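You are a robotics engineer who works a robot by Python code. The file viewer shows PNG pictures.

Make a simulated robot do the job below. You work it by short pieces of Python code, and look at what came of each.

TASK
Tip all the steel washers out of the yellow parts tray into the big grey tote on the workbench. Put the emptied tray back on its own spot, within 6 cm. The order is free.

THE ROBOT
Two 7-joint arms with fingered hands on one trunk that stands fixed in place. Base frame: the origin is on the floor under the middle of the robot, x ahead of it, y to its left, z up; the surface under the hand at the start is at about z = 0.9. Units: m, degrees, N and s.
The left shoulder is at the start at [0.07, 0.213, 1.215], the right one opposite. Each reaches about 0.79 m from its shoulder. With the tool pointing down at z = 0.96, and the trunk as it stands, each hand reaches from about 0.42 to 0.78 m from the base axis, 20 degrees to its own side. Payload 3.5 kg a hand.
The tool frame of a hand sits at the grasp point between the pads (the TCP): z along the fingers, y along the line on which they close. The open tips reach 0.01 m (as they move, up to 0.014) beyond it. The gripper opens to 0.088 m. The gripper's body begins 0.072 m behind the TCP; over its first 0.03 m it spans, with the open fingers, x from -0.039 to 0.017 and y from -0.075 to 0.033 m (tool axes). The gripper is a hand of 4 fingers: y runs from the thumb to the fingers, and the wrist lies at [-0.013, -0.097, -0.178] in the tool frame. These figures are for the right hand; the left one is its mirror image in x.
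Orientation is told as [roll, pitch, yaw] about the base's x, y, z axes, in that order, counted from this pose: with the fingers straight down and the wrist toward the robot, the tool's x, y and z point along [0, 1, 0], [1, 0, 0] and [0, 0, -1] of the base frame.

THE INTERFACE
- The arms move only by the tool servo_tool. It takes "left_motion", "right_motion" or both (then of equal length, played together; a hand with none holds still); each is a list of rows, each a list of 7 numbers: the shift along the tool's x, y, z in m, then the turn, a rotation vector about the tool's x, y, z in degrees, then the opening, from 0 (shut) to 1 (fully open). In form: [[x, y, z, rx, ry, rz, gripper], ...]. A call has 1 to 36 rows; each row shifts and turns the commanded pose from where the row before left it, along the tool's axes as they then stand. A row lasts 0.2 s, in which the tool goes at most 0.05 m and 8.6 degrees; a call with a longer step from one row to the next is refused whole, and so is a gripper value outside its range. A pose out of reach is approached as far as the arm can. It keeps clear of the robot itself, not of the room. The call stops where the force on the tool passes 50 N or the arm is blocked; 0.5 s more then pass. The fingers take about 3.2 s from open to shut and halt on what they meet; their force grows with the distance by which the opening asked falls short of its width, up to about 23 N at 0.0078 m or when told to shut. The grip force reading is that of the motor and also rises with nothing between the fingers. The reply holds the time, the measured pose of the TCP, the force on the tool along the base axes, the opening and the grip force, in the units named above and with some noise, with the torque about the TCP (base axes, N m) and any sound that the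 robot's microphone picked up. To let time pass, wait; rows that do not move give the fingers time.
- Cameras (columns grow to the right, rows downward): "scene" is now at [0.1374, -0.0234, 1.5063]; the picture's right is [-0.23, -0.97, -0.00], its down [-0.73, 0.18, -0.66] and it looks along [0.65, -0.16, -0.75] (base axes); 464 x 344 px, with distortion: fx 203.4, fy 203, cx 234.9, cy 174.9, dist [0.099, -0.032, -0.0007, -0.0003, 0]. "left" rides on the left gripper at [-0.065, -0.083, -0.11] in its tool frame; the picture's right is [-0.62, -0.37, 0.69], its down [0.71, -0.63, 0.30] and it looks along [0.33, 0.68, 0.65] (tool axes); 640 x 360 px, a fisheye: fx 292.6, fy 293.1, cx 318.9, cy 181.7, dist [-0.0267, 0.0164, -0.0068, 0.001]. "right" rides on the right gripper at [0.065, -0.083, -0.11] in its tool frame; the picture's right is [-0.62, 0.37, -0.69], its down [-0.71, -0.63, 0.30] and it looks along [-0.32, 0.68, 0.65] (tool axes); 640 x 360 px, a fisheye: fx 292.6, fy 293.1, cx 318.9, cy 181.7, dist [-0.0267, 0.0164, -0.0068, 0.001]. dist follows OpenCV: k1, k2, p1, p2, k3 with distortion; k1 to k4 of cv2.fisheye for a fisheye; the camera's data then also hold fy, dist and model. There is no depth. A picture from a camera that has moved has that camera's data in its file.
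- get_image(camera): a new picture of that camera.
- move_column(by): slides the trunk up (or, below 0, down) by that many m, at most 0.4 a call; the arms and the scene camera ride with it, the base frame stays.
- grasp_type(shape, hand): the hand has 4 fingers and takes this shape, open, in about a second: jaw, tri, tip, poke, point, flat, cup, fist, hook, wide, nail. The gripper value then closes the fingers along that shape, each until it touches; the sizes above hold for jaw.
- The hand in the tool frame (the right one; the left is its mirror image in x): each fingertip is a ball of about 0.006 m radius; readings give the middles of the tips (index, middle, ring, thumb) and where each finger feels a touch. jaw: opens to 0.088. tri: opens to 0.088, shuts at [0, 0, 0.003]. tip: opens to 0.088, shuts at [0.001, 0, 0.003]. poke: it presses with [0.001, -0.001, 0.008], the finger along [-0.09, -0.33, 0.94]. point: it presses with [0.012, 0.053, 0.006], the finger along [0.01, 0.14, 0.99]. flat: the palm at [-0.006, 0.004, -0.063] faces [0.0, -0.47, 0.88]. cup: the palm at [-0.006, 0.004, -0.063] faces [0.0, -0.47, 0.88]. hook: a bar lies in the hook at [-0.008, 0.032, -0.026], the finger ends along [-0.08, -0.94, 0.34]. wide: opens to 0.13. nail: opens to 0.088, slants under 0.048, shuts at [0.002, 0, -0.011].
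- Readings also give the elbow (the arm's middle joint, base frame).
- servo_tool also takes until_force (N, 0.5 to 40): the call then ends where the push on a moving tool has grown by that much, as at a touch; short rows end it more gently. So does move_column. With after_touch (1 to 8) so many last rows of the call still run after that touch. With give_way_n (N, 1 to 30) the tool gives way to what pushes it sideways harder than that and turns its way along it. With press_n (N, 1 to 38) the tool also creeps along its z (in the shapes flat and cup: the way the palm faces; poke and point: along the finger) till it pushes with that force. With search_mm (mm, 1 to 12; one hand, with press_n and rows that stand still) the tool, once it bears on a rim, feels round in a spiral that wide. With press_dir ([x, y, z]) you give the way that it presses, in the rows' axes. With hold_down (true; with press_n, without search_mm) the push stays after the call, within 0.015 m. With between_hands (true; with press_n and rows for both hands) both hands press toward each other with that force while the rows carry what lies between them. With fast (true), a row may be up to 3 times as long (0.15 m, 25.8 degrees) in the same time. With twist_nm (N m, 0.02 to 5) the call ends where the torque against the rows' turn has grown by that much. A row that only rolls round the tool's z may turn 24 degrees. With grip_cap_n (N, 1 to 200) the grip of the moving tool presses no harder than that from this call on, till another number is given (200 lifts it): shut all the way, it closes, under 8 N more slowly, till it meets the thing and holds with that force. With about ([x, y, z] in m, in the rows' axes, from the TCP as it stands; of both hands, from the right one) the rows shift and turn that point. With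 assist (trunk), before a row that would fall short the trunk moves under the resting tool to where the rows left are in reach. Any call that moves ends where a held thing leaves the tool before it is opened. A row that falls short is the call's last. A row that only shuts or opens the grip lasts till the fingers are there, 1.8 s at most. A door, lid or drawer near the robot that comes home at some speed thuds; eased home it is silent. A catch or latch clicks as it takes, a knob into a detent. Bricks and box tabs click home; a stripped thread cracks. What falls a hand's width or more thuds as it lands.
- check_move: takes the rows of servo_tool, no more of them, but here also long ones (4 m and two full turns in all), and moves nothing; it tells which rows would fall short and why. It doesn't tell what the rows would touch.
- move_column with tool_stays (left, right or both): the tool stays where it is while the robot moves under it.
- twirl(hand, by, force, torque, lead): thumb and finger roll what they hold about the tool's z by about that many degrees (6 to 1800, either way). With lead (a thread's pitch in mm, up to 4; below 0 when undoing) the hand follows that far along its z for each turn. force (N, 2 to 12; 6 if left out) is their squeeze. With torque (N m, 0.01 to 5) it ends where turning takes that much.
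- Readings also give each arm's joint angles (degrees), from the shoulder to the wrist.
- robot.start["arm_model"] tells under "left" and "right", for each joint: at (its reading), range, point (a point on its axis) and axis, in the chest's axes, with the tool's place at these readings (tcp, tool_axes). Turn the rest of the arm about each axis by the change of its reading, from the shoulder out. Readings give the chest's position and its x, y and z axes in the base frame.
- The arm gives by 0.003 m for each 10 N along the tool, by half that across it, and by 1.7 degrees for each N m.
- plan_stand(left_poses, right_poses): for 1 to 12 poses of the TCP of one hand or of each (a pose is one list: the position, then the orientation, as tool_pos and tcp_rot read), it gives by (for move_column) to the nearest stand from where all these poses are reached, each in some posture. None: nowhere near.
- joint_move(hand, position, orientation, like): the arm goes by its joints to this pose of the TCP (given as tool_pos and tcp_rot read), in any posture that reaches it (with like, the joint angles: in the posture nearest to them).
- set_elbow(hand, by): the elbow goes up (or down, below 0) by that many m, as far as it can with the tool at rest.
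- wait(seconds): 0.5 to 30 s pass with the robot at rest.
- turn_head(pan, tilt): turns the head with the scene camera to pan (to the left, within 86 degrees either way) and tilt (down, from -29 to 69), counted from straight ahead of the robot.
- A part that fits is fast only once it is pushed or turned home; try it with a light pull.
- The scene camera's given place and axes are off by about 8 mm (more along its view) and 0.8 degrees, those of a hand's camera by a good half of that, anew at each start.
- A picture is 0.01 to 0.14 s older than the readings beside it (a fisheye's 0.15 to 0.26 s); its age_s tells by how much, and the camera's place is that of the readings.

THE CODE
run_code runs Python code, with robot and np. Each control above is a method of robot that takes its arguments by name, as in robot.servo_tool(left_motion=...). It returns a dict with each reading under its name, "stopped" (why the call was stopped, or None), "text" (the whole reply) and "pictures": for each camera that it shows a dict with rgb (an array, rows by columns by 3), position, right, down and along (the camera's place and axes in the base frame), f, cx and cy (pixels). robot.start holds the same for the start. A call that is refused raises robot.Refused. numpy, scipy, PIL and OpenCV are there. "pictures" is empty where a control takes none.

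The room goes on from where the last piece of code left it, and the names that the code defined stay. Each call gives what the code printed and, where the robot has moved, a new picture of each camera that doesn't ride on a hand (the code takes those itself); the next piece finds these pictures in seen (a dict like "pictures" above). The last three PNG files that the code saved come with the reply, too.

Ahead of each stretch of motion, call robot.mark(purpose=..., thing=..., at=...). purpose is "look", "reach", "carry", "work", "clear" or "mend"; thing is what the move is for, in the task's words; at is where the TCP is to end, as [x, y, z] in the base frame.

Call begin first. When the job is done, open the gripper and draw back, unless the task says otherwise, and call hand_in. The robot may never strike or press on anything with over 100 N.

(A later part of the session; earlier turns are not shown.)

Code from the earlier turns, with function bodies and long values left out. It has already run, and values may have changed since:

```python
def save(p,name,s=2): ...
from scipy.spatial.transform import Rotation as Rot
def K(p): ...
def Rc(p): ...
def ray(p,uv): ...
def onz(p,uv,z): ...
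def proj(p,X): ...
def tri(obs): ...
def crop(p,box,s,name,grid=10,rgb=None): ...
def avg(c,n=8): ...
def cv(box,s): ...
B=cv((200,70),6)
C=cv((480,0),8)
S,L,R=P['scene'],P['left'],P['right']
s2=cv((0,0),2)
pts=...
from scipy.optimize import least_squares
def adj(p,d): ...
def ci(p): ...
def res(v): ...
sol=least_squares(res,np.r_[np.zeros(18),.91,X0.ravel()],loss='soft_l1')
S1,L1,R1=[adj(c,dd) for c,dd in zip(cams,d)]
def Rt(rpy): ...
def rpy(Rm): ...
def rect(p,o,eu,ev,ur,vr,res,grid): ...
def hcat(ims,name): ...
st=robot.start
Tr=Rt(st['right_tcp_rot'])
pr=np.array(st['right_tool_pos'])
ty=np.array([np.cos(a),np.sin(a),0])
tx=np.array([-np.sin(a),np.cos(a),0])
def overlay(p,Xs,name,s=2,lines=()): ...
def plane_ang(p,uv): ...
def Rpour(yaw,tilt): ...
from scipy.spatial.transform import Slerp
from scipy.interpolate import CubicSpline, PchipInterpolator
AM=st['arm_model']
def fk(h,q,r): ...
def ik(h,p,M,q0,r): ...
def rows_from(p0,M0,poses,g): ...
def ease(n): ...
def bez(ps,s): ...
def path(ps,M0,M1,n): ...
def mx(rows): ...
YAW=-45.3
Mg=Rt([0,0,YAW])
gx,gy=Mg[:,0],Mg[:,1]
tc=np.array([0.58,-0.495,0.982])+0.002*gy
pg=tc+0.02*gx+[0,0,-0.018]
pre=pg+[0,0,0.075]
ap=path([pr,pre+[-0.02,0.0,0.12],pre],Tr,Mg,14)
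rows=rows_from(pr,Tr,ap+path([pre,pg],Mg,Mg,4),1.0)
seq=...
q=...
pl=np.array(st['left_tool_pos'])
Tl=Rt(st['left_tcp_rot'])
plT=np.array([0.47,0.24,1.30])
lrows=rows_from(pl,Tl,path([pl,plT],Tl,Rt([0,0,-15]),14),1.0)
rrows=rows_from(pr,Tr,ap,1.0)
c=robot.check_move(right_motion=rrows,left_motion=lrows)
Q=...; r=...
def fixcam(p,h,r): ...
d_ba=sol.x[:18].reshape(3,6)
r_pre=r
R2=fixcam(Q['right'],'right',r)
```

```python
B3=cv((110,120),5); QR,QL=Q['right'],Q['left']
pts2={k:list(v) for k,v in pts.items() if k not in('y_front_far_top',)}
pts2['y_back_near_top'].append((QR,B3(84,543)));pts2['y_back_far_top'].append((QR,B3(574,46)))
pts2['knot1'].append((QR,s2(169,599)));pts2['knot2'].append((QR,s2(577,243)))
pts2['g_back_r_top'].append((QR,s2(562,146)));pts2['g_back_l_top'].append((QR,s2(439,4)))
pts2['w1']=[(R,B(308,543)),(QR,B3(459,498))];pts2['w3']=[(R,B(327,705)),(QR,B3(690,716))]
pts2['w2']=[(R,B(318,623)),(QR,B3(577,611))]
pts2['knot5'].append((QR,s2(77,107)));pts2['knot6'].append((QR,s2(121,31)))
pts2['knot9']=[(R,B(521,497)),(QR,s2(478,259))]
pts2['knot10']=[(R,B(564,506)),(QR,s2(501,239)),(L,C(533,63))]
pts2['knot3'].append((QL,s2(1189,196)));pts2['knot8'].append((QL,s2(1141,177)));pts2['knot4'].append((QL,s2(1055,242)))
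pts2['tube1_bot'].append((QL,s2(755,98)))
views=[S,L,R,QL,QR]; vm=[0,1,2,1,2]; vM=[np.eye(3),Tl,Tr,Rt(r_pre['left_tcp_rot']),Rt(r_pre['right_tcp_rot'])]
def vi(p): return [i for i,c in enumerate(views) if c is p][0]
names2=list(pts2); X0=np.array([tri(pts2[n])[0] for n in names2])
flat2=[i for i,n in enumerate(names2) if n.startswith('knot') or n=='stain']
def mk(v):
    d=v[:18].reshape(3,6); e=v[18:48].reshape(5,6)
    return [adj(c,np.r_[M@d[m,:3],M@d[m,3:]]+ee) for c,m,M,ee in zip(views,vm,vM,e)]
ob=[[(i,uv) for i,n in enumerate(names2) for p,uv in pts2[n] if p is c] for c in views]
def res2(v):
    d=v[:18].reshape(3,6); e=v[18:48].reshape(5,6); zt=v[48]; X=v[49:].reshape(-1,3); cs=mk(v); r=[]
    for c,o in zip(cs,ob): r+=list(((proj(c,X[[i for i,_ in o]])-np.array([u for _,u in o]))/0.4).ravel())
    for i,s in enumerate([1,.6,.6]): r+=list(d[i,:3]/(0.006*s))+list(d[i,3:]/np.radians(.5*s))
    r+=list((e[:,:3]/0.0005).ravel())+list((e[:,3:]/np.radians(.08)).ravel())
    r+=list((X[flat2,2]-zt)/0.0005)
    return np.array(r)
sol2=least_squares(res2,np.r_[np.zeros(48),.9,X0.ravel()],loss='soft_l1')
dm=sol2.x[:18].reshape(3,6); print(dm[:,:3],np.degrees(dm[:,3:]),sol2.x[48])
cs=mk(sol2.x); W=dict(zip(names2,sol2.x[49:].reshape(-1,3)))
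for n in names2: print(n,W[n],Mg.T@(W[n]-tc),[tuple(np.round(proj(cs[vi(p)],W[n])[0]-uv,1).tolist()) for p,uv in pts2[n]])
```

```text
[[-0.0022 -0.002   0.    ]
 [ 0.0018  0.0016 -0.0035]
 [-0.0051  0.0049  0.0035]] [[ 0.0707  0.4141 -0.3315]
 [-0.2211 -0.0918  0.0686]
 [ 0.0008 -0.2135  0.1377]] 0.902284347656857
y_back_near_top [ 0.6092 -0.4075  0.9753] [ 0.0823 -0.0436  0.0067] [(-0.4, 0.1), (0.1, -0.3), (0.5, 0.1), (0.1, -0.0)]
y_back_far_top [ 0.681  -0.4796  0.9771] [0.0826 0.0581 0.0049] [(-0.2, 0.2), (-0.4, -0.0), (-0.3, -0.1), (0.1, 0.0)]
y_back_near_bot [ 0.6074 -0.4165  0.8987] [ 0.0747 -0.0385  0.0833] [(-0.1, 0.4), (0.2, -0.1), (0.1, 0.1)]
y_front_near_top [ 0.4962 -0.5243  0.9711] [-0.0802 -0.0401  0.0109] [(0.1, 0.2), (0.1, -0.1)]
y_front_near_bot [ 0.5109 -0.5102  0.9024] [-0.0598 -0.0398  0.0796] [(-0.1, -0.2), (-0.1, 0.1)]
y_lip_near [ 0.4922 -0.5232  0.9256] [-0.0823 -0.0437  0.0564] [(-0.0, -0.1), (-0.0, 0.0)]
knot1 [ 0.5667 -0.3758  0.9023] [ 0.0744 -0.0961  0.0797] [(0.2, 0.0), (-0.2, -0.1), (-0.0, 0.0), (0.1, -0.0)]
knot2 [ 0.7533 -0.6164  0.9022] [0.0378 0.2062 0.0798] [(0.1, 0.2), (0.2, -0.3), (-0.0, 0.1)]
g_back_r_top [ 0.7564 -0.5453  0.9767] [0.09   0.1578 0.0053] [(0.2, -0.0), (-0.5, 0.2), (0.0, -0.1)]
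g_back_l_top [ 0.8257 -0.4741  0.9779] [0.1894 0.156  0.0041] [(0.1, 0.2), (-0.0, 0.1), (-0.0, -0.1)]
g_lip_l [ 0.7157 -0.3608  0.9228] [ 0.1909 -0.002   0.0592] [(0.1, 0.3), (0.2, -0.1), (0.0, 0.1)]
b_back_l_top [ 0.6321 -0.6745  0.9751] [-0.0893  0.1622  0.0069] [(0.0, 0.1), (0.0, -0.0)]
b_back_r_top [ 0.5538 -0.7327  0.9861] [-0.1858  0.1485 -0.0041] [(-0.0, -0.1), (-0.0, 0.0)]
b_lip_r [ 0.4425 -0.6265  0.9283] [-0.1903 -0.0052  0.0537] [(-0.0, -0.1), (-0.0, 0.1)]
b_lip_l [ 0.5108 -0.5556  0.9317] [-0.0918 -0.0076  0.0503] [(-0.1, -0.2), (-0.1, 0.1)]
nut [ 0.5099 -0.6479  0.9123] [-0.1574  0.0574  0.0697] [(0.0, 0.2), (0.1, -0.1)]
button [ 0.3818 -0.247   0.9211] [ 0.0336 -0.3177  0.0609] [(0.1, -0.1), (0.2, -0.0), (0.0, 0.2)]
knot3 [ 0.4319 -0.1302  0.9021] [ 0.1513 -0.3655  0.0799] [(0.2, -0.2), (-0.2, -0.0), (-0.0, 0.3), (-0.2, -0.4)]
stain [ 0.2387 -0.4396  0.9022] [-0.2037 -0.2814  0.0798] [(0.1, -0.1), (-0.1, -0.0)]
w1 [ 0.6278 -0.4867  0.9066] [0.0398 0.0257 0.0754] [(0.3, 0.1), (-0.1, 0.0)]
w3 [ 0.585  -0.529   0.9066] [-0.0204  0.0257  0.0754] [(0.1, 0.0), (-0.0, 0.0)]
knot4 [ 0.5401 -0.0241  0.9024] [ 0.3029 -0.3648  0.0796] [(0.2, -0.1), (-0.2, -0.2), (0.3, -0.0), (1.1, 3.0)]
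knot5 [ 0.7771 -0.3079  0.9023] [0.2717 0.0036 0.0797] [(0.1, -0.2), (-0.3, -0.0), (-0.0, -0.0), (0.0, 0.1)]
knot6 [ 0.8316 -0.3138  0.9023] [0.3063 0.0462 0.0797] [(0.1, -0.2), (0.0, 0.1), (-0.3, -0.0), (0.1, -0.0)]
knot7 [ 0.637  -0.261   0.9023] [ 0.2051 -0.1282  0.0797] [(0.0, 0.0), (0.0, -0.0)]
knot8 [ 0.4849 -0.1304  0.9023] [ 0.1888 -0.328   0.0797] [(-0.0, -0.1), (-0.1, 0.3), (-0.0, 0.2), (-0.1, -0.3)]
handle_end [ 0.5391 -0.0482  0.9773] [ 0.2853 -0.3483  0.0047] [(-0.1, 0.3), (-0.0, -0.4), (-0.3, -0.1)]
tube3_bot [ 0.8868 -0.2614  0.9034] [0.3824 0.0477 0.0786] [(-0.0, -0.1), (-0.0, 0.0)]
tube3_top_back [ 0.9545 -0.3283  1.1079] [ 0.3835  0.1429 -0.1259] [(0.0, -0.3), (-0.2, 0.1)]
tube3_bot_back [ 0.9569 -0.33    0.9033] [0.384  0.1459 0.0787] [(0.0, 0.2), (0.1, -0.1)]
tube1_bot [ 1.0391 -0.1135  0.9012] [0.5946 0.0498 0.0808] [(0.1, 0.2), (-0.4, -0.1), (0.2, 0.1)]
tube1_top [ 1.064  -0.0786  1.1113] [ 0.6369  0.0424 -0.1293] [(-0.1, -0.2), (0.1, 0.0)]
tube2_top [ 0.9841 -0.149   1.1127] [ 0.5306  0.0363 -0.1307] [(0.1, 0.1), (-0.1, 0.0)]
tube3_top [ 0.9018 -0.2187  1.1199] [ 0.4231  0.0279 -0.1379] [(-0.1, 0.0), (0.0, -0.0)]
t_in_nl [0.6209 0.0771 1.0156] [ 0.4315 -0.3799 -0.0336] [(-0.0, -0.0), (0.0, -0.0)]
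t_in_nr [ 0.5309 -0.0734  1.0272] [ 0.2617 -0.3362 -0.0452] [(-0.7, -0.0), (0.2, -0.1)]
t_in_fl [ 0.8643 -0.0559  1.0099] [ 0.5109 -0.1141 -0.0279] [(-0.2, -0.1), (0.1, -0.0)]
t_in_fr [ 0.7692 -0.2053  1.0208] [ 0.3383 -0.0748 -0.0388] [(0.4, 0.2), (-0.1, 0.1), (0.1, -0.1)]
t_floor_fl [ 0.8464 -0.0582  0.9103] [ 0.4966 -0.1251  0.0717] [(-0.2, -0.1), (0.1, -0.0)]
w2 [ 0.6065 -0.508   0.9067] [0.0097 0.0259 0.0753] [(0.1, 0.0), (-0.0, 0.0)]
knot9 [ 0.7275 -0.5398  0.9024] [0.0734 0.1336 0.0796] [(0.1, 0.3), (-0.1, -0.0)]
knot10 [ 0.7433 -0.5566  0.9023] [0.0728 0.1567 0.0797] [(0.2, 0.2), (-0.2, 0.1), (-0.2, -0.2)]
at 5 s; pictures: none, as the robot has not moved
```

```python
def fixcam(p,h,r):
    if h=='scene': return adj(p,dm[0])
    M=Rt(r[h+'_tcp_rot']); dd=dm[2 if h=='right' else 1]; return adj(p,np.r_[M@dd[:3],M@dd[3:]])
def cur(r,h='right'): return np.array(r[h+'_tool_pos']),Rt(r[h+'_tcp_rot'])
def show(r): print('stopped:',r['stopped']); print('\n'.join(l for l in r['text'].split('\n') if not l.startswith(('left','chest axes','head','trunk'))))
tc2=tc+0.0065*gy; tc2[2]=0.976
pg=tc2+0.018*gx; pg[2]=0.958
p0,M0=cur(r)
rows=rows_from(p0,M0,path([p0,pg+[0,0,.04],pg],M0,Mg,7),1.0)
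robot.mark(purpose='reach',thing='yellow parts tray',at=[float(x) for x in pg])
r=robot.servo_tool(right_motion=rows); show(r)
if r['stopped'] is None and np.linalg.norm(r['right_wrist_force'])<3:
    r=robot.servo_tool(right_motion=[[0,0,0,0,0,0,0.0]]*2,grip_cap_n=18); show(r)
G=avg('right',3); save(G,'a.png')
```

```text
stopped: None
time: 6.7
right_tool_pos: [0.6, -0.4868, 0.9571]
right_tcp_rot: [-0.2, 0.0, -45.2]
right_wrist_force: [-0.5, 0.1, -0.4]
right_wrist_torque: [0.02, -0.01, 0.01]
right_finger_gap: 0.1294
right_grasp_force: 0.1
right_shape: wide
right_fingertips: [[0.0051, 0.0695, -0.0125], [-0.0094, 0.0714, -0.0104], [-0.0231, 0.0726, -0.0145], [-0.0003, -0.0707, -0.013]]
right_joint angles: [110.2, 2.5, -45.4, 73.9, -20.0, -6.9, 45.4]
right_elbow: [0.3549, -0.2461, 1.297]
right joints allow a turn about the tool's z of: [70.0, -60.0]
chest position: [0.0034, 0.0001, 1.2138]
stopped: None
time: 9.2
right_tool_pos: [0.5987, -0.4876, 0.9582]
right_tcp_rot: [0.2, 0.2, -45.1]
right_wrist_force: [-1.3, -0.1, 3.1]
right_mean force: [0.06, -0.06, 1.24]
right_wrist_torque: [0.05, -0.03, 0.04]
right_finger_gap: 0.1015
right_grasp_force: 17.9
right_shape: wide
right_fingertips: [[0.0051, 0.0552, -0.0028], [-0.0099, 0.0531, 0.0022], [-0.023, 0.0534, -0.0021], [0.0011, -0.0532, -0.0009]]
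right_touch: [[0.0059, 0.0493, -0.0163], [-0.0093, 0.0499, 0.0021], [-0.024, 0.0487, -0.0164], [0.0011, -0.0481, -0.0094]]
right_joint angles: [110.4, 3.0, -45.4, 73.6, -20.6, -7.1, 45.2]
right_elbow: [0.3481, -0.2488, 1.3007]
right joints allow a turn about the tool's z of: [70.0, -60.0]
chest position: [0.0028, 0.0005, 1.2138]
at 9 s; pictures: scene, a.png
```

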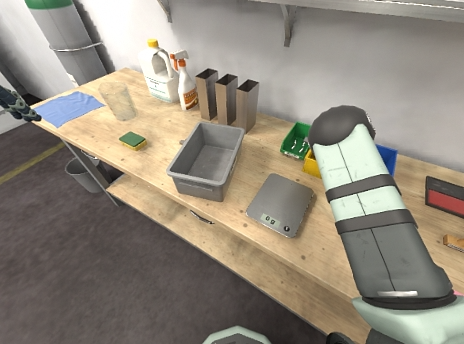

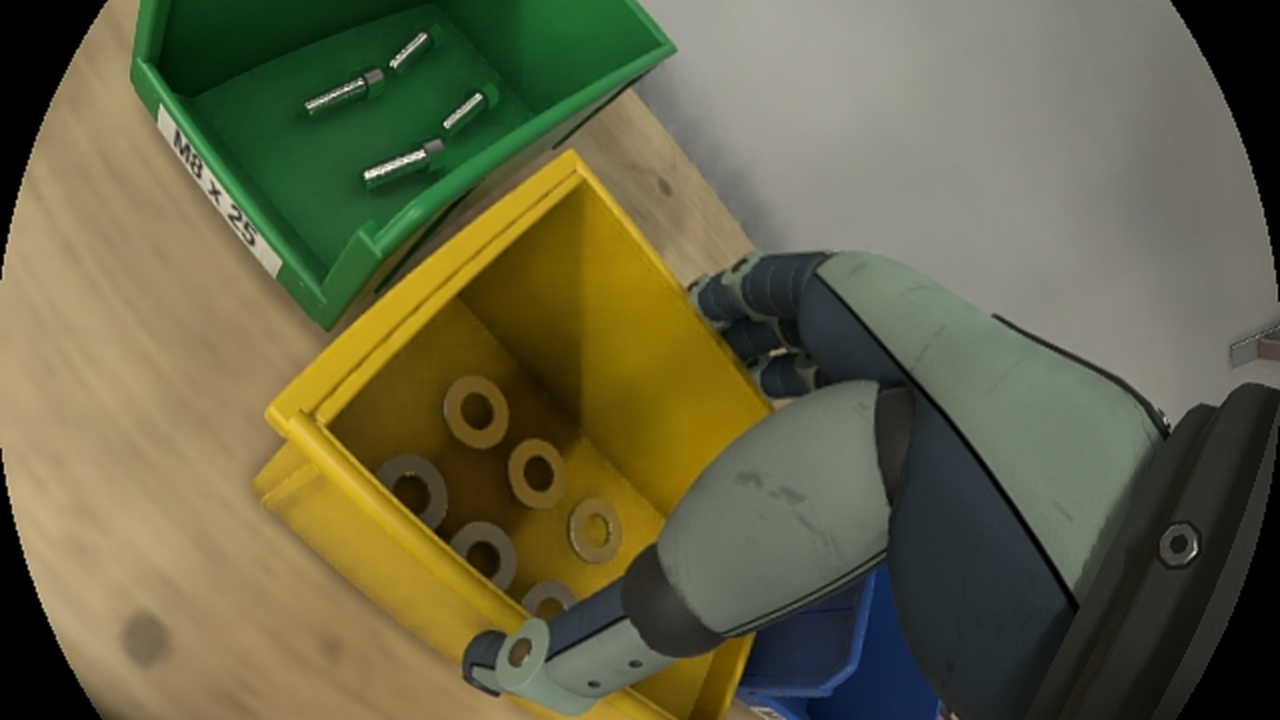

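```python
r_grasp=r; pG,MG=cur(r)
up=pG+[0,0,0.10]
robot.mark(purpose='carry',thing='yellow parts tray',at=[float(x) for x in up])
rows=rows_from(pG,Mg,path([pG,up],Mg,Mg,9),0.0)
r=robot.servo_tool(right_motion=rows); show(r)
G2=avg('right',3); save(G2,'a.png')
p1,M1=cur(r)
hcat([rect(fixcam(g,'right',rr),cur(rr)[0]-0.018*cur(rr)[1][:,2],-cur(rr)[1][:,0],-cur(rr)[1][:,1],(-.09,.12),(-.08,.08),0.0003,0.01) for g,rr in ((G,r_grasp),(G2,r))],'b.png')
```

```text
stopped: None
time: 11.4
right_tool_pos: [0.5981, -0.4873, 1.0563]
right_tcp_rot: [0.2, 0.3, -45.2]
right_wrist_force: [0.2, -0.8, -1.3]
right_wrist_torque: [0.05, -0.02, 0.01]
right_finger_gap: 0.0996
right_grasp_force: 17.7
right_shape: wide
right_fingertips: [[0.0051, 0.0552, -0.0028], [-0.0093, 0.0534, 0.0022], [-0.0229, 0.0542, -0.0018], [-0.0002, -0.0524, -0.0007]]
right_touch: [[0.0058, 0.049, -0.0154], [-0.0092, 0.0497, 0.002], [-0.0241, 0.0506, -0.0167], [0.0015, -0.0484, -0.0137]]
right_joint angles: [121.6, 0.9, -50.3, 75.2, -26.3, -16.2, 43.1]
right_elbow: [0.3306, -0.2416, 1.3554]
right joints allow a turn about the tool's z of: [70.0, -60.0]
chest position: [0.0033, -0.0, 1.2138]
at 11 s; pictures: scene, a.png, b.png
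```

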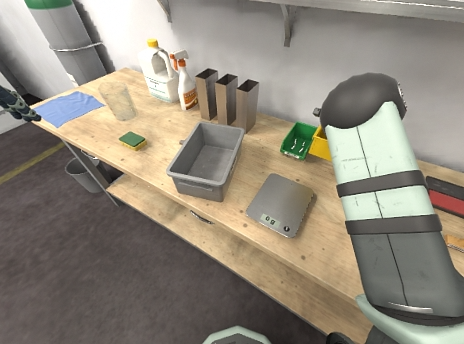

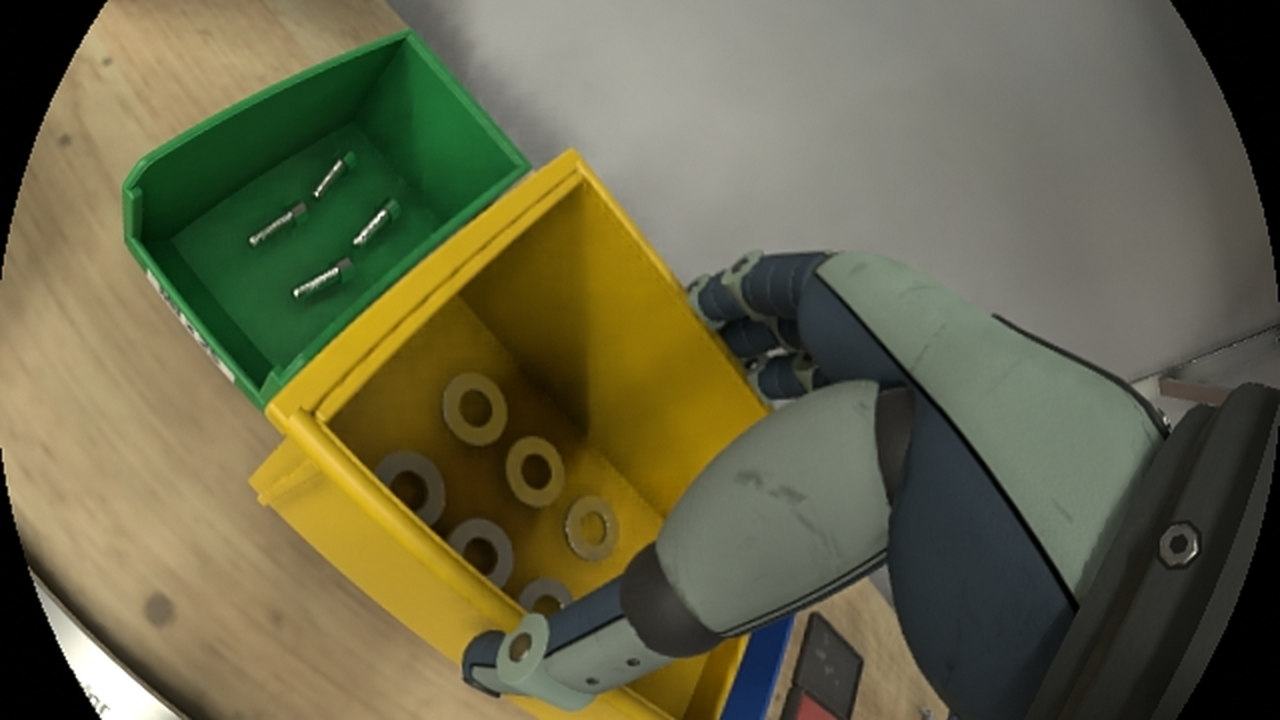

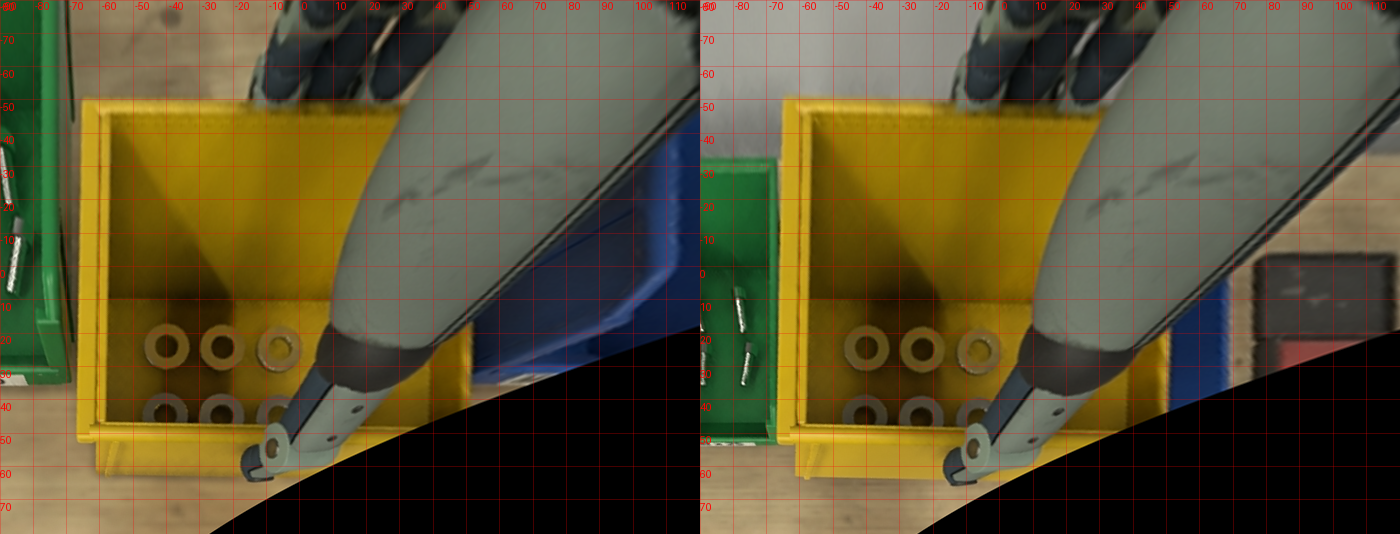

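```python
tcen=np.array([0.693,-0.067,1.02])
hcat([rect(c,tcen,-tx,-ty,(-.15,.15),(-.2,.2),0.0006,0.05) for c in (cs[0],cs[1],cs[3])],'a.png')
LIP=np.array([-0.099,0,0.02])
def lipz(t): return float(PchipInterpolator([0,30,60,90,110,125,135,150],[1.085,1.068,1.045,1.035,1.052,1.078,1.097,1.125])(t))
PY=-30
def pourpose(t):
    M=Rpour(PY,t); lp=tcen+0.018*tx; lp[2]=lipz(t); return lp-M@LIP,M
# point models
g=np.mgrid[-0.099:0.066:18j,-0.051:0.051:5j,-0.018:0.056:9j].reshape(3,-1).T
tray_pts=g[(g[:,2]-0.034)<=(g[:,0]+0.099)*0.8+1e-6]
hand_pts=np.mgrid[-0.039:0.02:4j,-0.078:0.07:8j,-0.109:0.009:8j].reshape(3,-1).T
wr=np.array([-0.013,-0.097,-0.178]); axh=np.array([0,.6,.8])
sph=[(wr,0.06)]+[(wr+axh*s,0.048) for s in (.03,.06,.085)]+[(np.array([.065,-.083,-.11]),.035)]
def dtote(X):
    Y=np.atleast_2d(X)-tcen; u=np.abs(Y@tx)-0.092; v=np.abs(Y@ty)-0.143
    sd=np.hypot(np.maximum(u,0),np.maximum(v,0))+np.minimum(np.maximum(u,v),0)
    return np.hypot(np.maximum(np.abs(sd)-0.007,0),np.maximum(Y[:,2],0))
def clear(p,M): return round(dtote(p+tray_pts@M.T).min(),3),round(dtote(p+hand_pts@M.T).min(),3),round(min(dtote(p+M@c)[0]-rr for c,rr in sph),3),round(min((p+M@c)[2]-rr for c,rr in sph),3)
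pP,MP=pourpose(0)
carry=path([p1,p1+[-0.02,0.06,0.075],pP+[-0.07,-0.17,0.02],pP],M1,MP,17)
q=np.array(r['right_joint angles'])
for p,M in carry+[pourpose(t) for t in range(10,151,10)]:
    q,e=ik('right',p,M,q,r); print(p,np.round(q),round(e,1),[float(x) for x in clear(p,M)],fk('right',q,r)[2][3])
rows=rows_from(p1,M1,carry+[pourpose(t) for t in range(10,151,10)],0.0)
print(mx(rows[:17])); print(robot.check_move(right_motion=rows)['text'])
```

```text
[ 0.5975 -0.4854  1.0585] [121.   1. -50.  74. -26. -17.  43.] 0.0 [0.235, 0.274, 0.238, 1.121] [ 0.332  -0.2393  1.3519]
[ 0.5963 -0.4794  1.0646] [122.   0. -50.  76. -27. -17.  43.] 0.0 [0.231, 0.271, 0.238, 1.127] [ 0.3299 -0.2339  1.3568]
[ 0.5956 -0.4679  1.0732] [124.  -2. -50.  78. -27. -17.  43.] 0.0 [0.222, 0.263, 0.235, 1.135] [ 0.3266 -0.2244  1.3637]
[ 0.5965 -0.4494  1.0832] [126.  -4. -50.  80. -28. -17.  43.] 0.0 [0.206, 0.25, 0.23, 1.145] [ 0.3224 -0.2102  1.3712]
[ 0.6002 -0.4227  1.0932] [127.  -8. -49.  81. -28. -18.  44.] 0.0 [0.182, 0.229, 0.219, 1.155] [ 0.3174 -0.1914  1.3778]
[ 0.6075 -0.3873  1.1023] [129. -12. -47.  82. -27. -20.  46.] 0.0 [0.15, 0.201, 0.205, 1.164] [ 0.3116 -0.1691  1.3821]
[ 0.6184 -0.344   1.1095] [130. -17. -45.  82. -27. -22.  50.] 0.0 [0.11, 0.166, 0.189, 1.172] [ 0.3056 -0.1455  1.383 ]
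[ 0.6327 -0.2942  1.1146] [130. -21. -42.  79. -26. -26.  54.] 0.0 [0.068, 0.129, 0.176, 1.177] [ 0.3006 -0.1235  1.3798]
[ 0.6496 -0.2405  1.1174] [132. -22. -32.  75. -18. -32.  53.] 0.0 [0.042, 0.099, 0.173, 1.179] [ 0.296  -0.1148  1.3814]
[ 0.6681 -0.1857  1.1181] [131. -22. -22.  67.  -7. -38.  51.] 0.0 [0.042, 0.089, 0.162, 1.18] [ 0.2992 -0.1106  1.3744]
[ 0.6867 -0.1328  1.1172] [126. -22. -13.  55.   5. -46.  45.] 0.0 [0.041, 0.088, 0.16, 1.179] [ 0.3109 -0.1068  1.3535]
[ 0.7045 -0.0846  1.1151] [112. -22.  -2.  27.  34. -56.  22.] 1.7 [0.039, 0.091, 0.167, 1.177] [ 0.336  -0.1018  1.2895]
[ 0.7203 -0.0431  1.1124] [102. -22. -26.   9.  -2. -68.  56.] 7.5 [0.036, 0.088, 0.164, 1.174] [ 0.3486 -0.1124  1.2467]
[ 0.7333 -0.0098  1.1096] [ 99. -22. -29.   3.  -7. -67.  63.] 24.0 [0.034, 0.081, 0.153, 1.172] [ 0.3503 -0.1136  1.2321]
[0.7431 0.0144 1.1072] [ 99. -22. -30.   3. -13. -63.  69.] 37.6 [0.031, 0.078, 0.149, 1.169] [ 0.3506 -0.1141  1.2309]
[0.7491 0.0294 1.1056] [ 98. -22. -30.   3. -15. -60.  71.] 46.6 [0.03, 0.077, 0.148, 1.168] [ 0.3507 -0.1143  1.2299]
[0.7512 0.0345 1.105 ] [ 98. -22. -30.   3. -15. -59.  72.] 49.7 [0.029, 0.076, 0.147, 1.167] [ 0.3507 -0.1143  1.2295]
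[0.7487 0.0302 1.1169] [ 99. -22. -26.   3. -11. -59.  71.] 28.4 [0.035, 0.082, 0.155, 1.175] [ 0.35   -0.1125  1.231 ]
[0.7448 0.0234 1.1269] [101. -22. -19.   7.  -5. -55.  67.] 6.5 [0.038, 0.086, 0.16, 1.178] [ 0.348  -0.1093  1.2419]
[0.7396 0.0143 1.1348] [103. -17. -52.   3. -46. -35. 118.] 0.1 [0.039, 0.09, 0.163, 1.176] [ 0.3565 -0.1458  1.2596]
[0.7332 0.0033 1.1391] [103. -19. -94.   3. -55.   2. 152.] 15.9 [0.038, 0.091, 0.164, 1.167] [ 0.3516 -0.1444  1.2826]
[ 0.7259 -0.0094  1.1403] [103. -14. -84.   3. -54.   2. 148.] 39.2 [0.037, 0.092, 0.143, 1.153] [ 0.3571 -0.1661  1.2771]
[ 0.7178 -0.0234  1.1407] [101.  -8. -69.   3. -52.   2. 137.] 60.9 [0.038, 0.094, 0.12, 1.136] [ 0.3632 -0.1962  1.262 ]
[ 0.7093 -0.0382  1.1402] [ 96.   0. -42.   3. -51.   2. 114.] 77.9 [0.042, 0.098, 0.098, 1.118] [ 0.3665 -0.2322  1.2233]
[ 0.7005 -0.0534  1.1375] [ 85.   7.  -4.   3. -52.   2.  82.] 85.0 [0.047, 0.094, 0.076, 1.096] [ 0.3595 -0.2491  1.1575]
[ 0.6917 -0.0686  1.134 ] [ 73.   8.  27.   3. -57.   3.  58.] 81.3 [0.052, 0.075, 0.054, 1.061] [ 0.3454 -0.2381  1.1051]
[ 0.6833 -0.0832  1.1346] [ 67.   6.  45.   3. -63.   3.  47.] 72.6 [0.06, 0.06, 0.038, 1.031] [ 0.3342 -0.2236  1.0783]
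[ 0.6754 -0.0969  1.1382] [ 63.   5.  56.   3. -68.   3.  42.] 62.1 [0.068, 0.05, 0.028, 1.005] [ 0.3266 -0.2112  1.0639]
[ 0.6683 -0.1091  1.1442] [ 60.   3.  65.   3. -72.   4.  41.] 51.2 [0.075, 0.043, 0.021, 0.984] [ 0.3216 -0.1996  1.0562]
[ 0.6622 -0.1196  1.1504] [ 59.   1.  71.   3. -76.   4.  41.] 39.9 [0.084, 0.036, 0.014, 0.966] [ 0.3182 -0.1875  1.0523]
[ 0.6574 -0.1281  1.1547] [ 58.  -2.  77.   3. -79.   5.  42.] 27.6 [0.094, 0.028, 0.004, 0.95] [ 0.3156 -0.1745  1.0507]
[ 0.6539 -0.1342  1.1572] [ 57.  -4.  83.   3. -81.   6.  43.] 14.5 [0.104, 0.023, -0.012, 0.937] [ 0.3134 -0.1605  1.0511]
(np.float64(0.05779608691021741), np.float64(1.340050308289151))
right hand would fall short: row 13, 14, 15, 16, 17, 18, 19, 21, 22, 23, 24, 25, 26, 27, 28, 29, 30, 31, 32 (row 13: joint 2 at its end (1 is at the shoulder); short by 0.023 m and 1.0 degrees; another posture of the arm reaches the last pose; with assist the robot looks for a place from which the rows are in reach)
right fingertips at the last pose, as now bent (base frame): [[0.7, -0.167, 1.158], [0.705, -0.153, 1.155], [0.712, -0.144, 1.145], [0.609, -0.108, 1.156]]
at 11 s; pictures: scene, a.png
```

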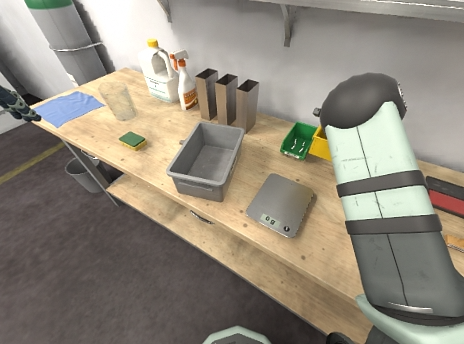

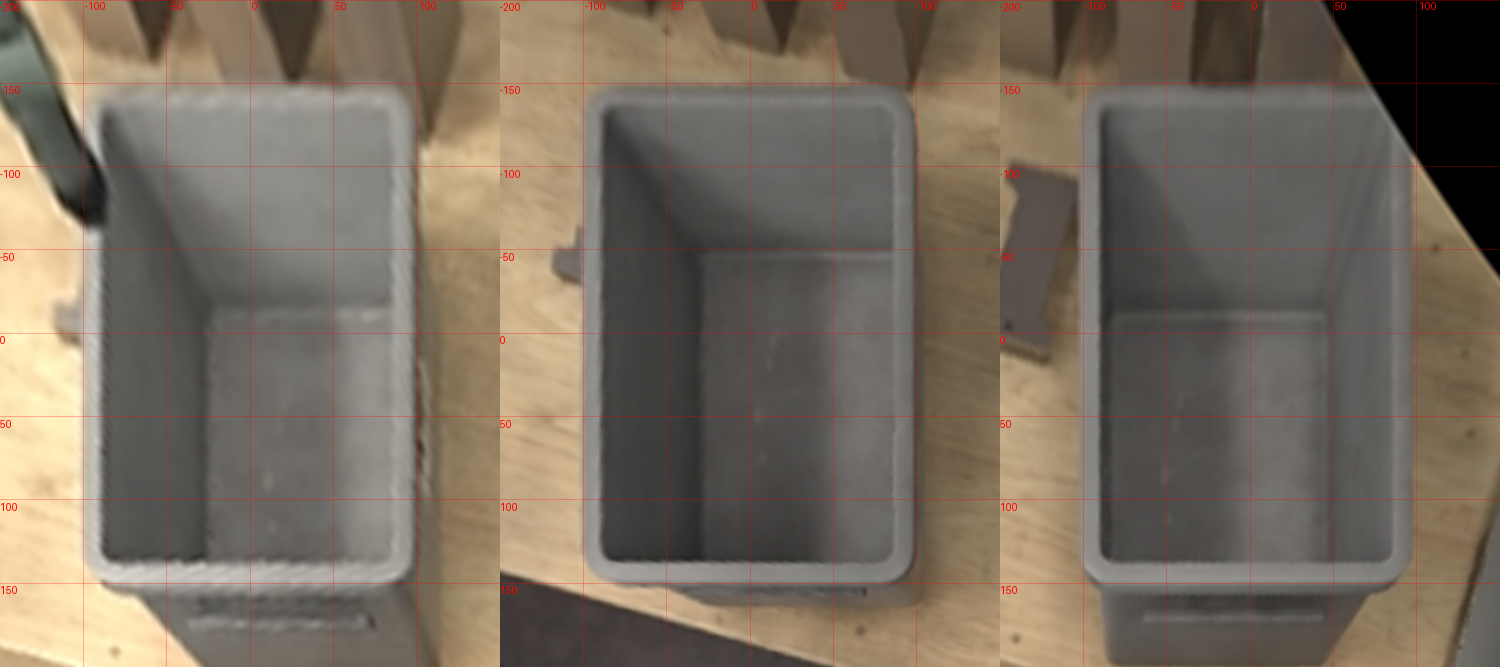

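```python
def lipz(t): return float(PchipInterpolator([0,30,60,90,110,125,135,150],[1.088,1.068,1.045,1.037,1.056,1.087,1.108,1.145])(t))
def mkpour(y0,y1,v,u0):
    def f(t):
        yaw=float(PchipInterpolator([0,10,100,150],[y0,y0,y1,y1])(t)); u=float(PchipInterpolator([0,10,60,150],[u0,u0,0.018,0.018])(t))
        vv=float(PchipInterpolator([0,10,90,150],[v,v,v/2,v/2])(t))
        M=Rpour(yaw,t); lp=tcen+u*tx+vv*ty; lp[2]=lipz(t); return lp-M@LIP,M
    return f
for par in [(-29,-29,-0.035,-0.02),(-20,-29,-0.035,-0.02),(-20,-29,-0.04,-0.005),(-10,-29,-0.035,-0.005)]:
    f=mkpour(*par); pP,MP=f(10)
    carry=path([p1,p1+[-0.02,0.06,0.085],pP+[-0.05,-0.17,0.01],pP],M1,MP,16)
    seq=carry+[f(t) for t in range(20,151,10)]
    print(par,robot.check_move(right_motion=rows_from(p1,M1,seq,0.0))['text'].split('\n')[0])
    q=np.array(r['right_joint angles'])
    for i,(p,M) in enumerate(seq):
        q,e=ik('right',p,M,q,r)
        if i>=15 and i%2==1: print('  ',p,np.round(q),round(e,1),[float(x) for x in clear(p,M)],fk('right',q,r)[2][3])
```

```text
(-29, -29, -0.035, -0.02) right hand would fall short: row 14, 15, 16, 17 (row 14: the arm would meet the robot's body; short by 0.019 m and 1.0 degrees; another posture of the arm reaches the last pose; with assist the robot looks for a place from which the rows are in reach)
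   [0.6983 0.0147 1.1185] [117. -22.  26.  34.  47. -35.  15.] 12.2 [0.043, 0.086, 0.161, 1.177] [ 0.323  -0.0889  1.311 ]
   [0.6983 0.0091 1.1348] [124.  -6.  41.  58.  39. -12.  27.] 0.0 [0.051, 0.091, 0.164, 1.176] [ 0.3248 -0.1601  1.3585]
   [0.7003 0.0003 1.1398] [123.   9.  45.  77.  25.   9.  33.] 0.0 [0.039, 0.09, 0.141, 1.153] [ 0.3288 -0.2349  1.3586]
   [ 0.6913 -0.0283  1.141 ] [119.  22.  43.  89.   2.  27.  30.] 0.0 [0.043, 0.09, 0.099, 1.118] [ 0.328  -0.3026  1.3301]
   [ 0.6767 -0.0603  1.136 ] [108.  29.  38.  92. -32.  36.  18.] 0.0 [0.054, 0.077, 0.056, 1.063] [ 0.3316 -0.3384  1.2756]
   [ 0.6609 -0.0888  1.1422] [ 95.  29.  39.  85. -62.  36.  11.] 0.0 [0.071, 0.054, 0.032, 1.009] [ 0.3381 -0.3399  1.2127]
   [ 0.6481 -0.1118  1.1603] [ 83.  25.  45.  72. -81.  34.  12.] 0.0 [0.086, 0.045, 0.023, 0.976] [ 0.3419 -0.3175  1.1577]
   [ 0.64   -0.1265  1.1772] [ 63.  19.  78.  59. -83.  16.  13.] 0.0 [0.114, 0.043, -0.004, 0.957] [ 0.3249 -0.2826  1.0789]
(-20, -29, -0.035, -0.02) right hand would fall short: row 16 (row 16: the arm would meet the robot's body; short by 0.006 m and 0.0 degrees; another posture of the arm reaches the last pose; with assist the robot looks for a place from which the rows are in reach)
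   [0.6848 0.0208 1.1185] [121. -22.  21.  41.  36. -37.  18.] 0.0 [0.042, 0.084, 0.162, 1.177] [ 0.3165 -0.0909  1.3288]
   [0.6889 0.0135 1.1348] [128.  -5.  34.  65.  26. -14.  28.] 0.0 [0.048, 0.09, 0.163, 1.176] [ 0.3174 -0.1692  1.3736]
   [0.6963 0.0022 1.1398] [126.   8.  38.  77.  15.   6.  33.] 0.0 [0.036, 0.089, 0.14, 1.153] [ 0.3241 -0.2335  1.3669]
   [ 0.6908 -0.028   1.141 ] [121.  20.  37.  88.  -3.  24.  32.] 0.0 [0.042, 0.09, 0.099, 1.118] [ 0.3266 -0.295   1.3388]
   [ 0.6768 -0.0603  1.136 ] [110.  27.  34.  91. -34.  36.  21.] 0.0 [0.054, 0.077, 0.056, 1.063] [ 0.3332 -0.3297  1.2853]
   [ 0.6609 -0.0888  1.1422] [ 97.  27.  35.  84. -64.  38.  13.] 0.0 [0.071, 0.054, 0.032, 1.009] [ 0.3414 -0.3324  1.221 ]
   [ 0.6481 -0.1118  1.1603] [ 84.  24.  42.  72. -83.  37.  14.] 0.0 [0.086, 0.045, 0.023, 0.976] [ 0.3447 -0.3129  1.1632]
   [ 0.64   -0.1265  1.1772] [ 63.  19.  78.  59. -83.  16.  13.] 0.0 [0.114, 0.043, -0.004, 0.957] [ 0.3249 -0.2826  1.0789]
(-20, -29, -0.04, -0.005) right hand would fall short: row 14, 15, 16 (row 14: the arm would meet the robot's body; short by 0.005 m and 0.0 degrees; another posture of the arm reaches the last pose; with assist the robot looks for a place from which the rows are in reach)
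   [0.6877 0.0364 1.1185] [117. -22.  30.  35.  45. -34.   9.] 6.2 [0.039, 0.084, 0.16, 1.177] [ 0.3211 -0.0874  1.3141]
   [0.6896 0.0242 1.1348] [124.  -3.  44.  61.  36. -12.  20.] 0.0 [0.043, 0.089, 0.162, 1.176] [ 0.327  -0.1739  1.3589]
   [0.6938 0.0054 1.1398] [122.  12.  48.  77.  22.   8.  26.] 0.0 [0.036, 0.088, 0.14, 1.153] [ 0.331  -0.2517  1.3507]
   [ 0.6883 -0.0266  1.141 ] [116.  25.  47.  89.   2.  25.  24.] 0.0 [0.042, 0.088, 0.099, 1.118] [ 0.3283 -0.3166  1.317 ]
   [ 0.6746 -0.0591  1.136 ] [105.  32.  44.  92. -30.  34.  14.] 0.0 [0.054, 0.077, 0.056, 1.063] [ 0.3287 -0.3498  1.2617]
   [ 0.6587 -0.0876  1.1422] [ 92.  32.  45.  86. -60.  33.   7.] 0.0 [0.069, 0.054, 0.032, 1.009] [ 0.3331 -0.3491  1.2009]
   [ 0.646  -0.1106  1.1603] [ 80.  27.  51.  74. -79.  31.   9.] 0.0 [0.084, 0.045, 0.023, 0.976] [ 0.3369 -0.3246  1.1486]
   [ 0.6378 -0.1253  1.1772] [ 63.  20.  78.  60. -83.  15.  12.] 0.0 [0.113, 0.043, -0.004, 0.957] [ 0.324  -0.2837  1.0778]
(-10, -29, -0.035, -0.005) every row is in reach
   [0.6763 0.0382 1.1185] [126. -22.  14.  50.  16. -36.  26.] 0.0 [0.038, 0.083, 0.16, 1.177] [ 0.3066 -0.094   1.3506]
   [0.6825 0.0253 1.1348] [130.  -8.  23.  66.   9. -18.  32.] 0.0 [0.04, 0.089, 0.163, 1.176] [ 0.3106 -0.1596  1.3809]
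   [0.6925 0.0053 1.1398] [128.   4.  26.  77.   1.   1.  37.] 0.0 [0.033, 0.088, 0.139, 1.153] [ 0.3188 -0.2185  1.3767]
   [ 0.6902 -0.0277  1.141 ] [124.  15.  27.  87. -11.  22.  37.] 0.0 [0.041, 0.089, 0.099, 1.118] [ 0.3246 -0.2739  1.3542]
   [ 0.6769 -0.0604  1.136 ] [114.  22.  25.  91. -37.  39.  29.] 0.0 [0.054, 0.077, 0.056, 1.063] [ 0.3363 -0.3081  1.3042]
   [ 0.6609 -0.0888  1.1422] [100.  23.  25.  83. -68.  43.  19.] 0.0 [0.071, 0.054, 0.032, 1.009] [ 0.348  -0.3142  1.2376]
   [ 0.6481 -0.1118  1.1603] [ 84.  24.  42.  72. -83.  37.  14.] 0.0 [0.086, 0.045, 0.023, 0.976] [ 0.3447 -0.3129  1.1632]
   [ 0.64   -0.1265  1.1772] [ 63.  19.  78.  59. -83.  16.  13.] 0.0 [0.114, 0.043, -0.004, 0.957] [ 0.3249 -0.2826  1.0789]
at 11 s; pictures: scene
```

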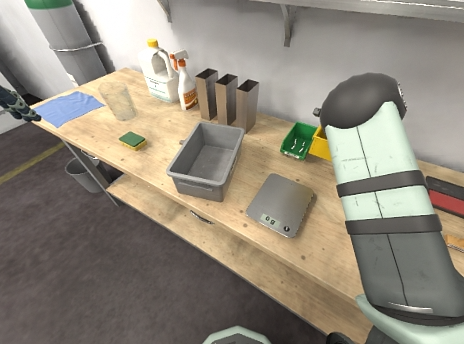

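```python
fp=mkpour(-10,-29,-0.038,-0.02); pP,MP=fp(10)
N=20; ctrl=[p1,p1+[-0.015,0.10,0.085],pP+[-0.04,-0.17,0.008],pP]
carry=[(bez(ctrl,s),Rpour(-45.2+35.2*s,10*max(0,(s-.6)/.4)**2)) for s in ease(N)]
rows=rows_from(p1,M1,carry,0.0); print(mx(rows),min(clear(*x)[0] for x in carry))
c=robot.check_move(right_motion=rows_from(p1,M1,carry+[fp(t) for t in range(20,141,10)],0.0)); print(c['text'])
if 'every row is in reach' in c['text']:
    robot.mark(purpose='carry',thing='yellow parts tray',at=[float(x) for x in pP])
    r=robot.servo_tool(right_motion=rows); show(r); print(pP,rpy(MP))
    Q={c:avg(c,2) for c in ['right','left']}
    save(Q['right'],'a.png');save(Q['left'],'b.png')
```

```text
(np.float64(0.04353207695266433), np.float64(2.640981462051594)) 0.041
every row is in reach
right fingertips at the last pose, as now bent (base frame): [[0.688, -0.151, 1.169], [0.693, -0.138, 1.164], [0.699, -0.131, 1.152], [0.597, -0.094, 1.167]]
stopped: None
time: 18.0
right_tool_pos: [0.6668, 0.0261, 1.1171]
right_tcp_rot: [9.7, -0.1, -10.4]
right_wrist_force: [-0.1, -0.3, -0.8]
right_wrist_torque: [0.0, 0.0, -0.01]
right_finger_gap: 0.099
right_grasp_force: 17.6
right_shape: wide
right_fingertips: [[0.0051, 0.0553, -0.002], [-0.0103, 0.0528, 0.0023], [-0.0239, 0.0525, -0.001], [0.0009, -0.0529, -0.0008]]
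right_touch: [[0.0053, 0.0496, -0.0155], [-0.0098, 0.0492, 0.0029], [-0.0229, 0.0487, -0.0017], [0.0011, -0.0492, -0.0136]]
right_joint angles: [124.2, -13.6, 37.5, 52.3, 41.7, -25.3, 3.7]
right_elbow: [0.3168, -0.1285, 1.3546]
right joints allow a turn about the tool's z of: [10.0, -80.0]
chest position: [0.0031, 0.0016, 1.2143]
[0.6664 0.0265 1.1185] [ 10.   0. -10.]
at 18 s; pictures: scene, a.png, b.png
```

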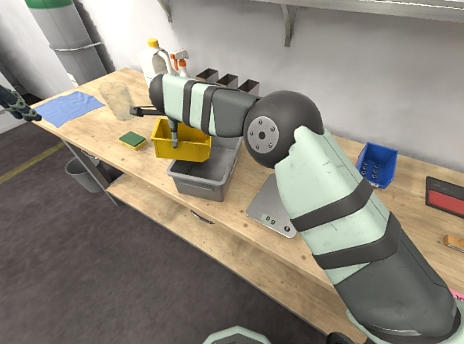

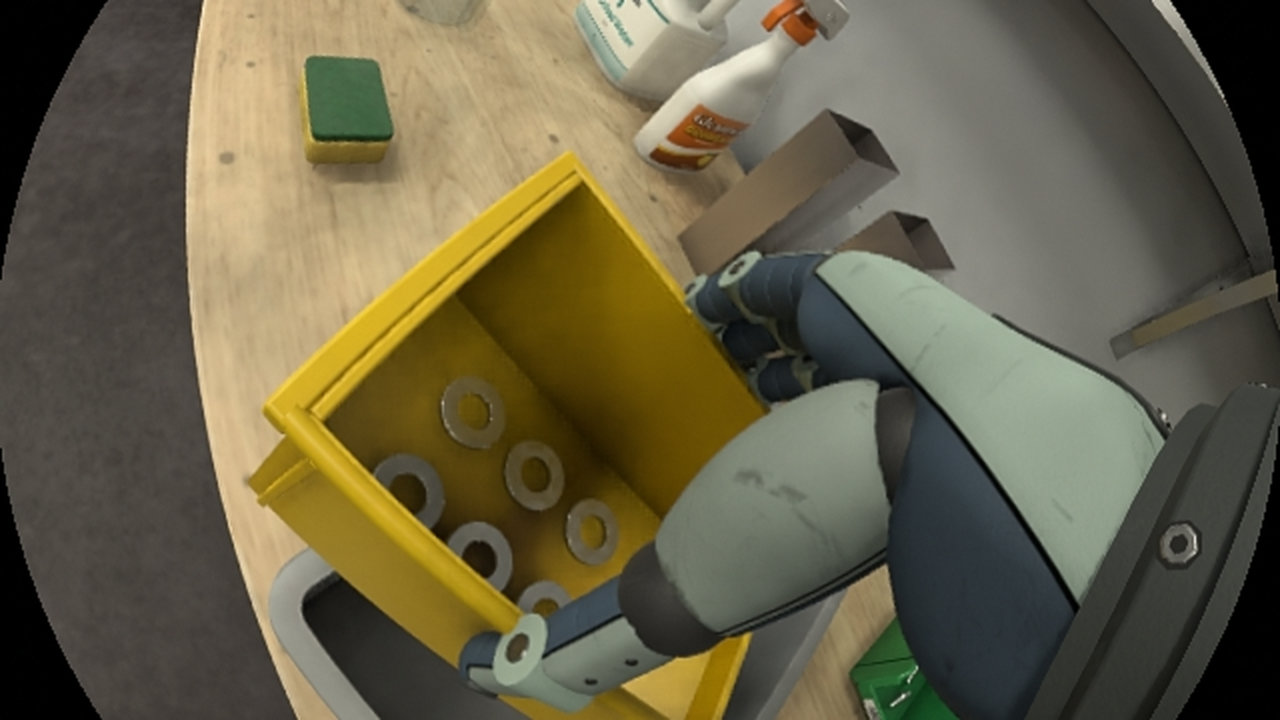

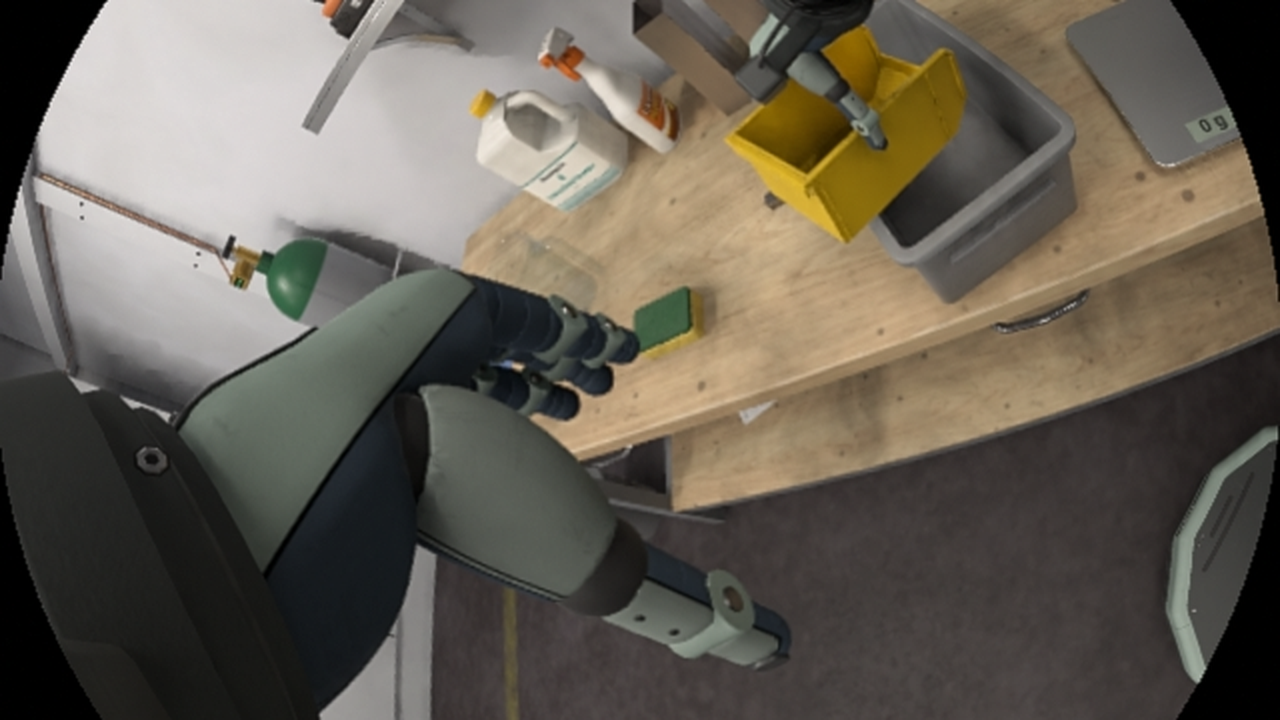

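```python
def prof(n,k=3):
    v=np.minimum(np.minimum(np.arange(1,n+1),np.arange(n,0,-1)),k).astype(float); return np.cumsum(v)/v.sum()
TE=124
ts=10+(TE-10)*prof(32)
p2,M2=cur(r)
seq=[fp(t) for t in ts]+[fp(TE)]*3
rows=rows_from(p2,M2,seq,0.0); print(mx(rows))
c=robot.check_move(right_motion=rows); print(c['text'])
if 'every row is in reach' in c['text']:
    robot.mark(purpose='work',thing='tip the steel washers into the big grey tote',at=[float(x) for x in fp(TE)[0]])
    r=robot.servo_tool(right_motion=rows); show(r); print(fp(TE)[0],rpy(fp(TE)[1]))
    Q={c:avg(c,3) for c in ['right','left']}
    save(Q['right'],'a.png');save(Q['left'],'b.png')
```

```text
(np.float64(0.006840985765834864), np.float64(3.985391688026492))
every row is in reach
right fingertips at the last pose, as now bent (base frame): [[0.698, -0.135, 1.159], [0.702, -0.123, 1.15], [0.704, -0.119, 1.136], [0.605, -0.08, 1.156]]
stopped: None
time: 25.8
right_tool_pos: [0.6519, -0.1048, 1.1568]
right_tcp_rot: [124.0, 0.3, -28.8]
right_wrist_force: [-0.8, 0.0, -0.6]
right_mean force: [0.22, -0.06, -0.97]
right_wrist_torque: [-0.02, -0.01, 0.03]
right_finger_gap: 0.0996
right_grasp_force: 17.8
right_shape: wide
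right_fingertips: [[0.0052, 0.0539, -0.0025], [-0.0095, 0.0514, 0.0022], [-0.0241, 0.0521, -0.0008], [0.0, -0.0532, -0.0006]]
right_touch: [[0.0065, 0.0497, -0.0155], [-0.0097, 0.049, 0.0025], [-0.024, 0.0497, -0.0159], [0.002, -0.049, -0.0131]]
right_joint angles: [80.5, 30.6, 55.1, 79.2, -71.6, 27.5, 5.5]
right_elbow: [0.3277, -0.3465, 1.1565]
right joints allow a turn about the tool's z of: [160.0, -40.0]
chest position: [0.0037, 0.0005, 1.2149]
heard: thud, thud, thud, thud
[ 0.6502 -0.105   1.1558] [124.   0. -29.]
at 26 s; pictures: scene, a.png, b.png
```

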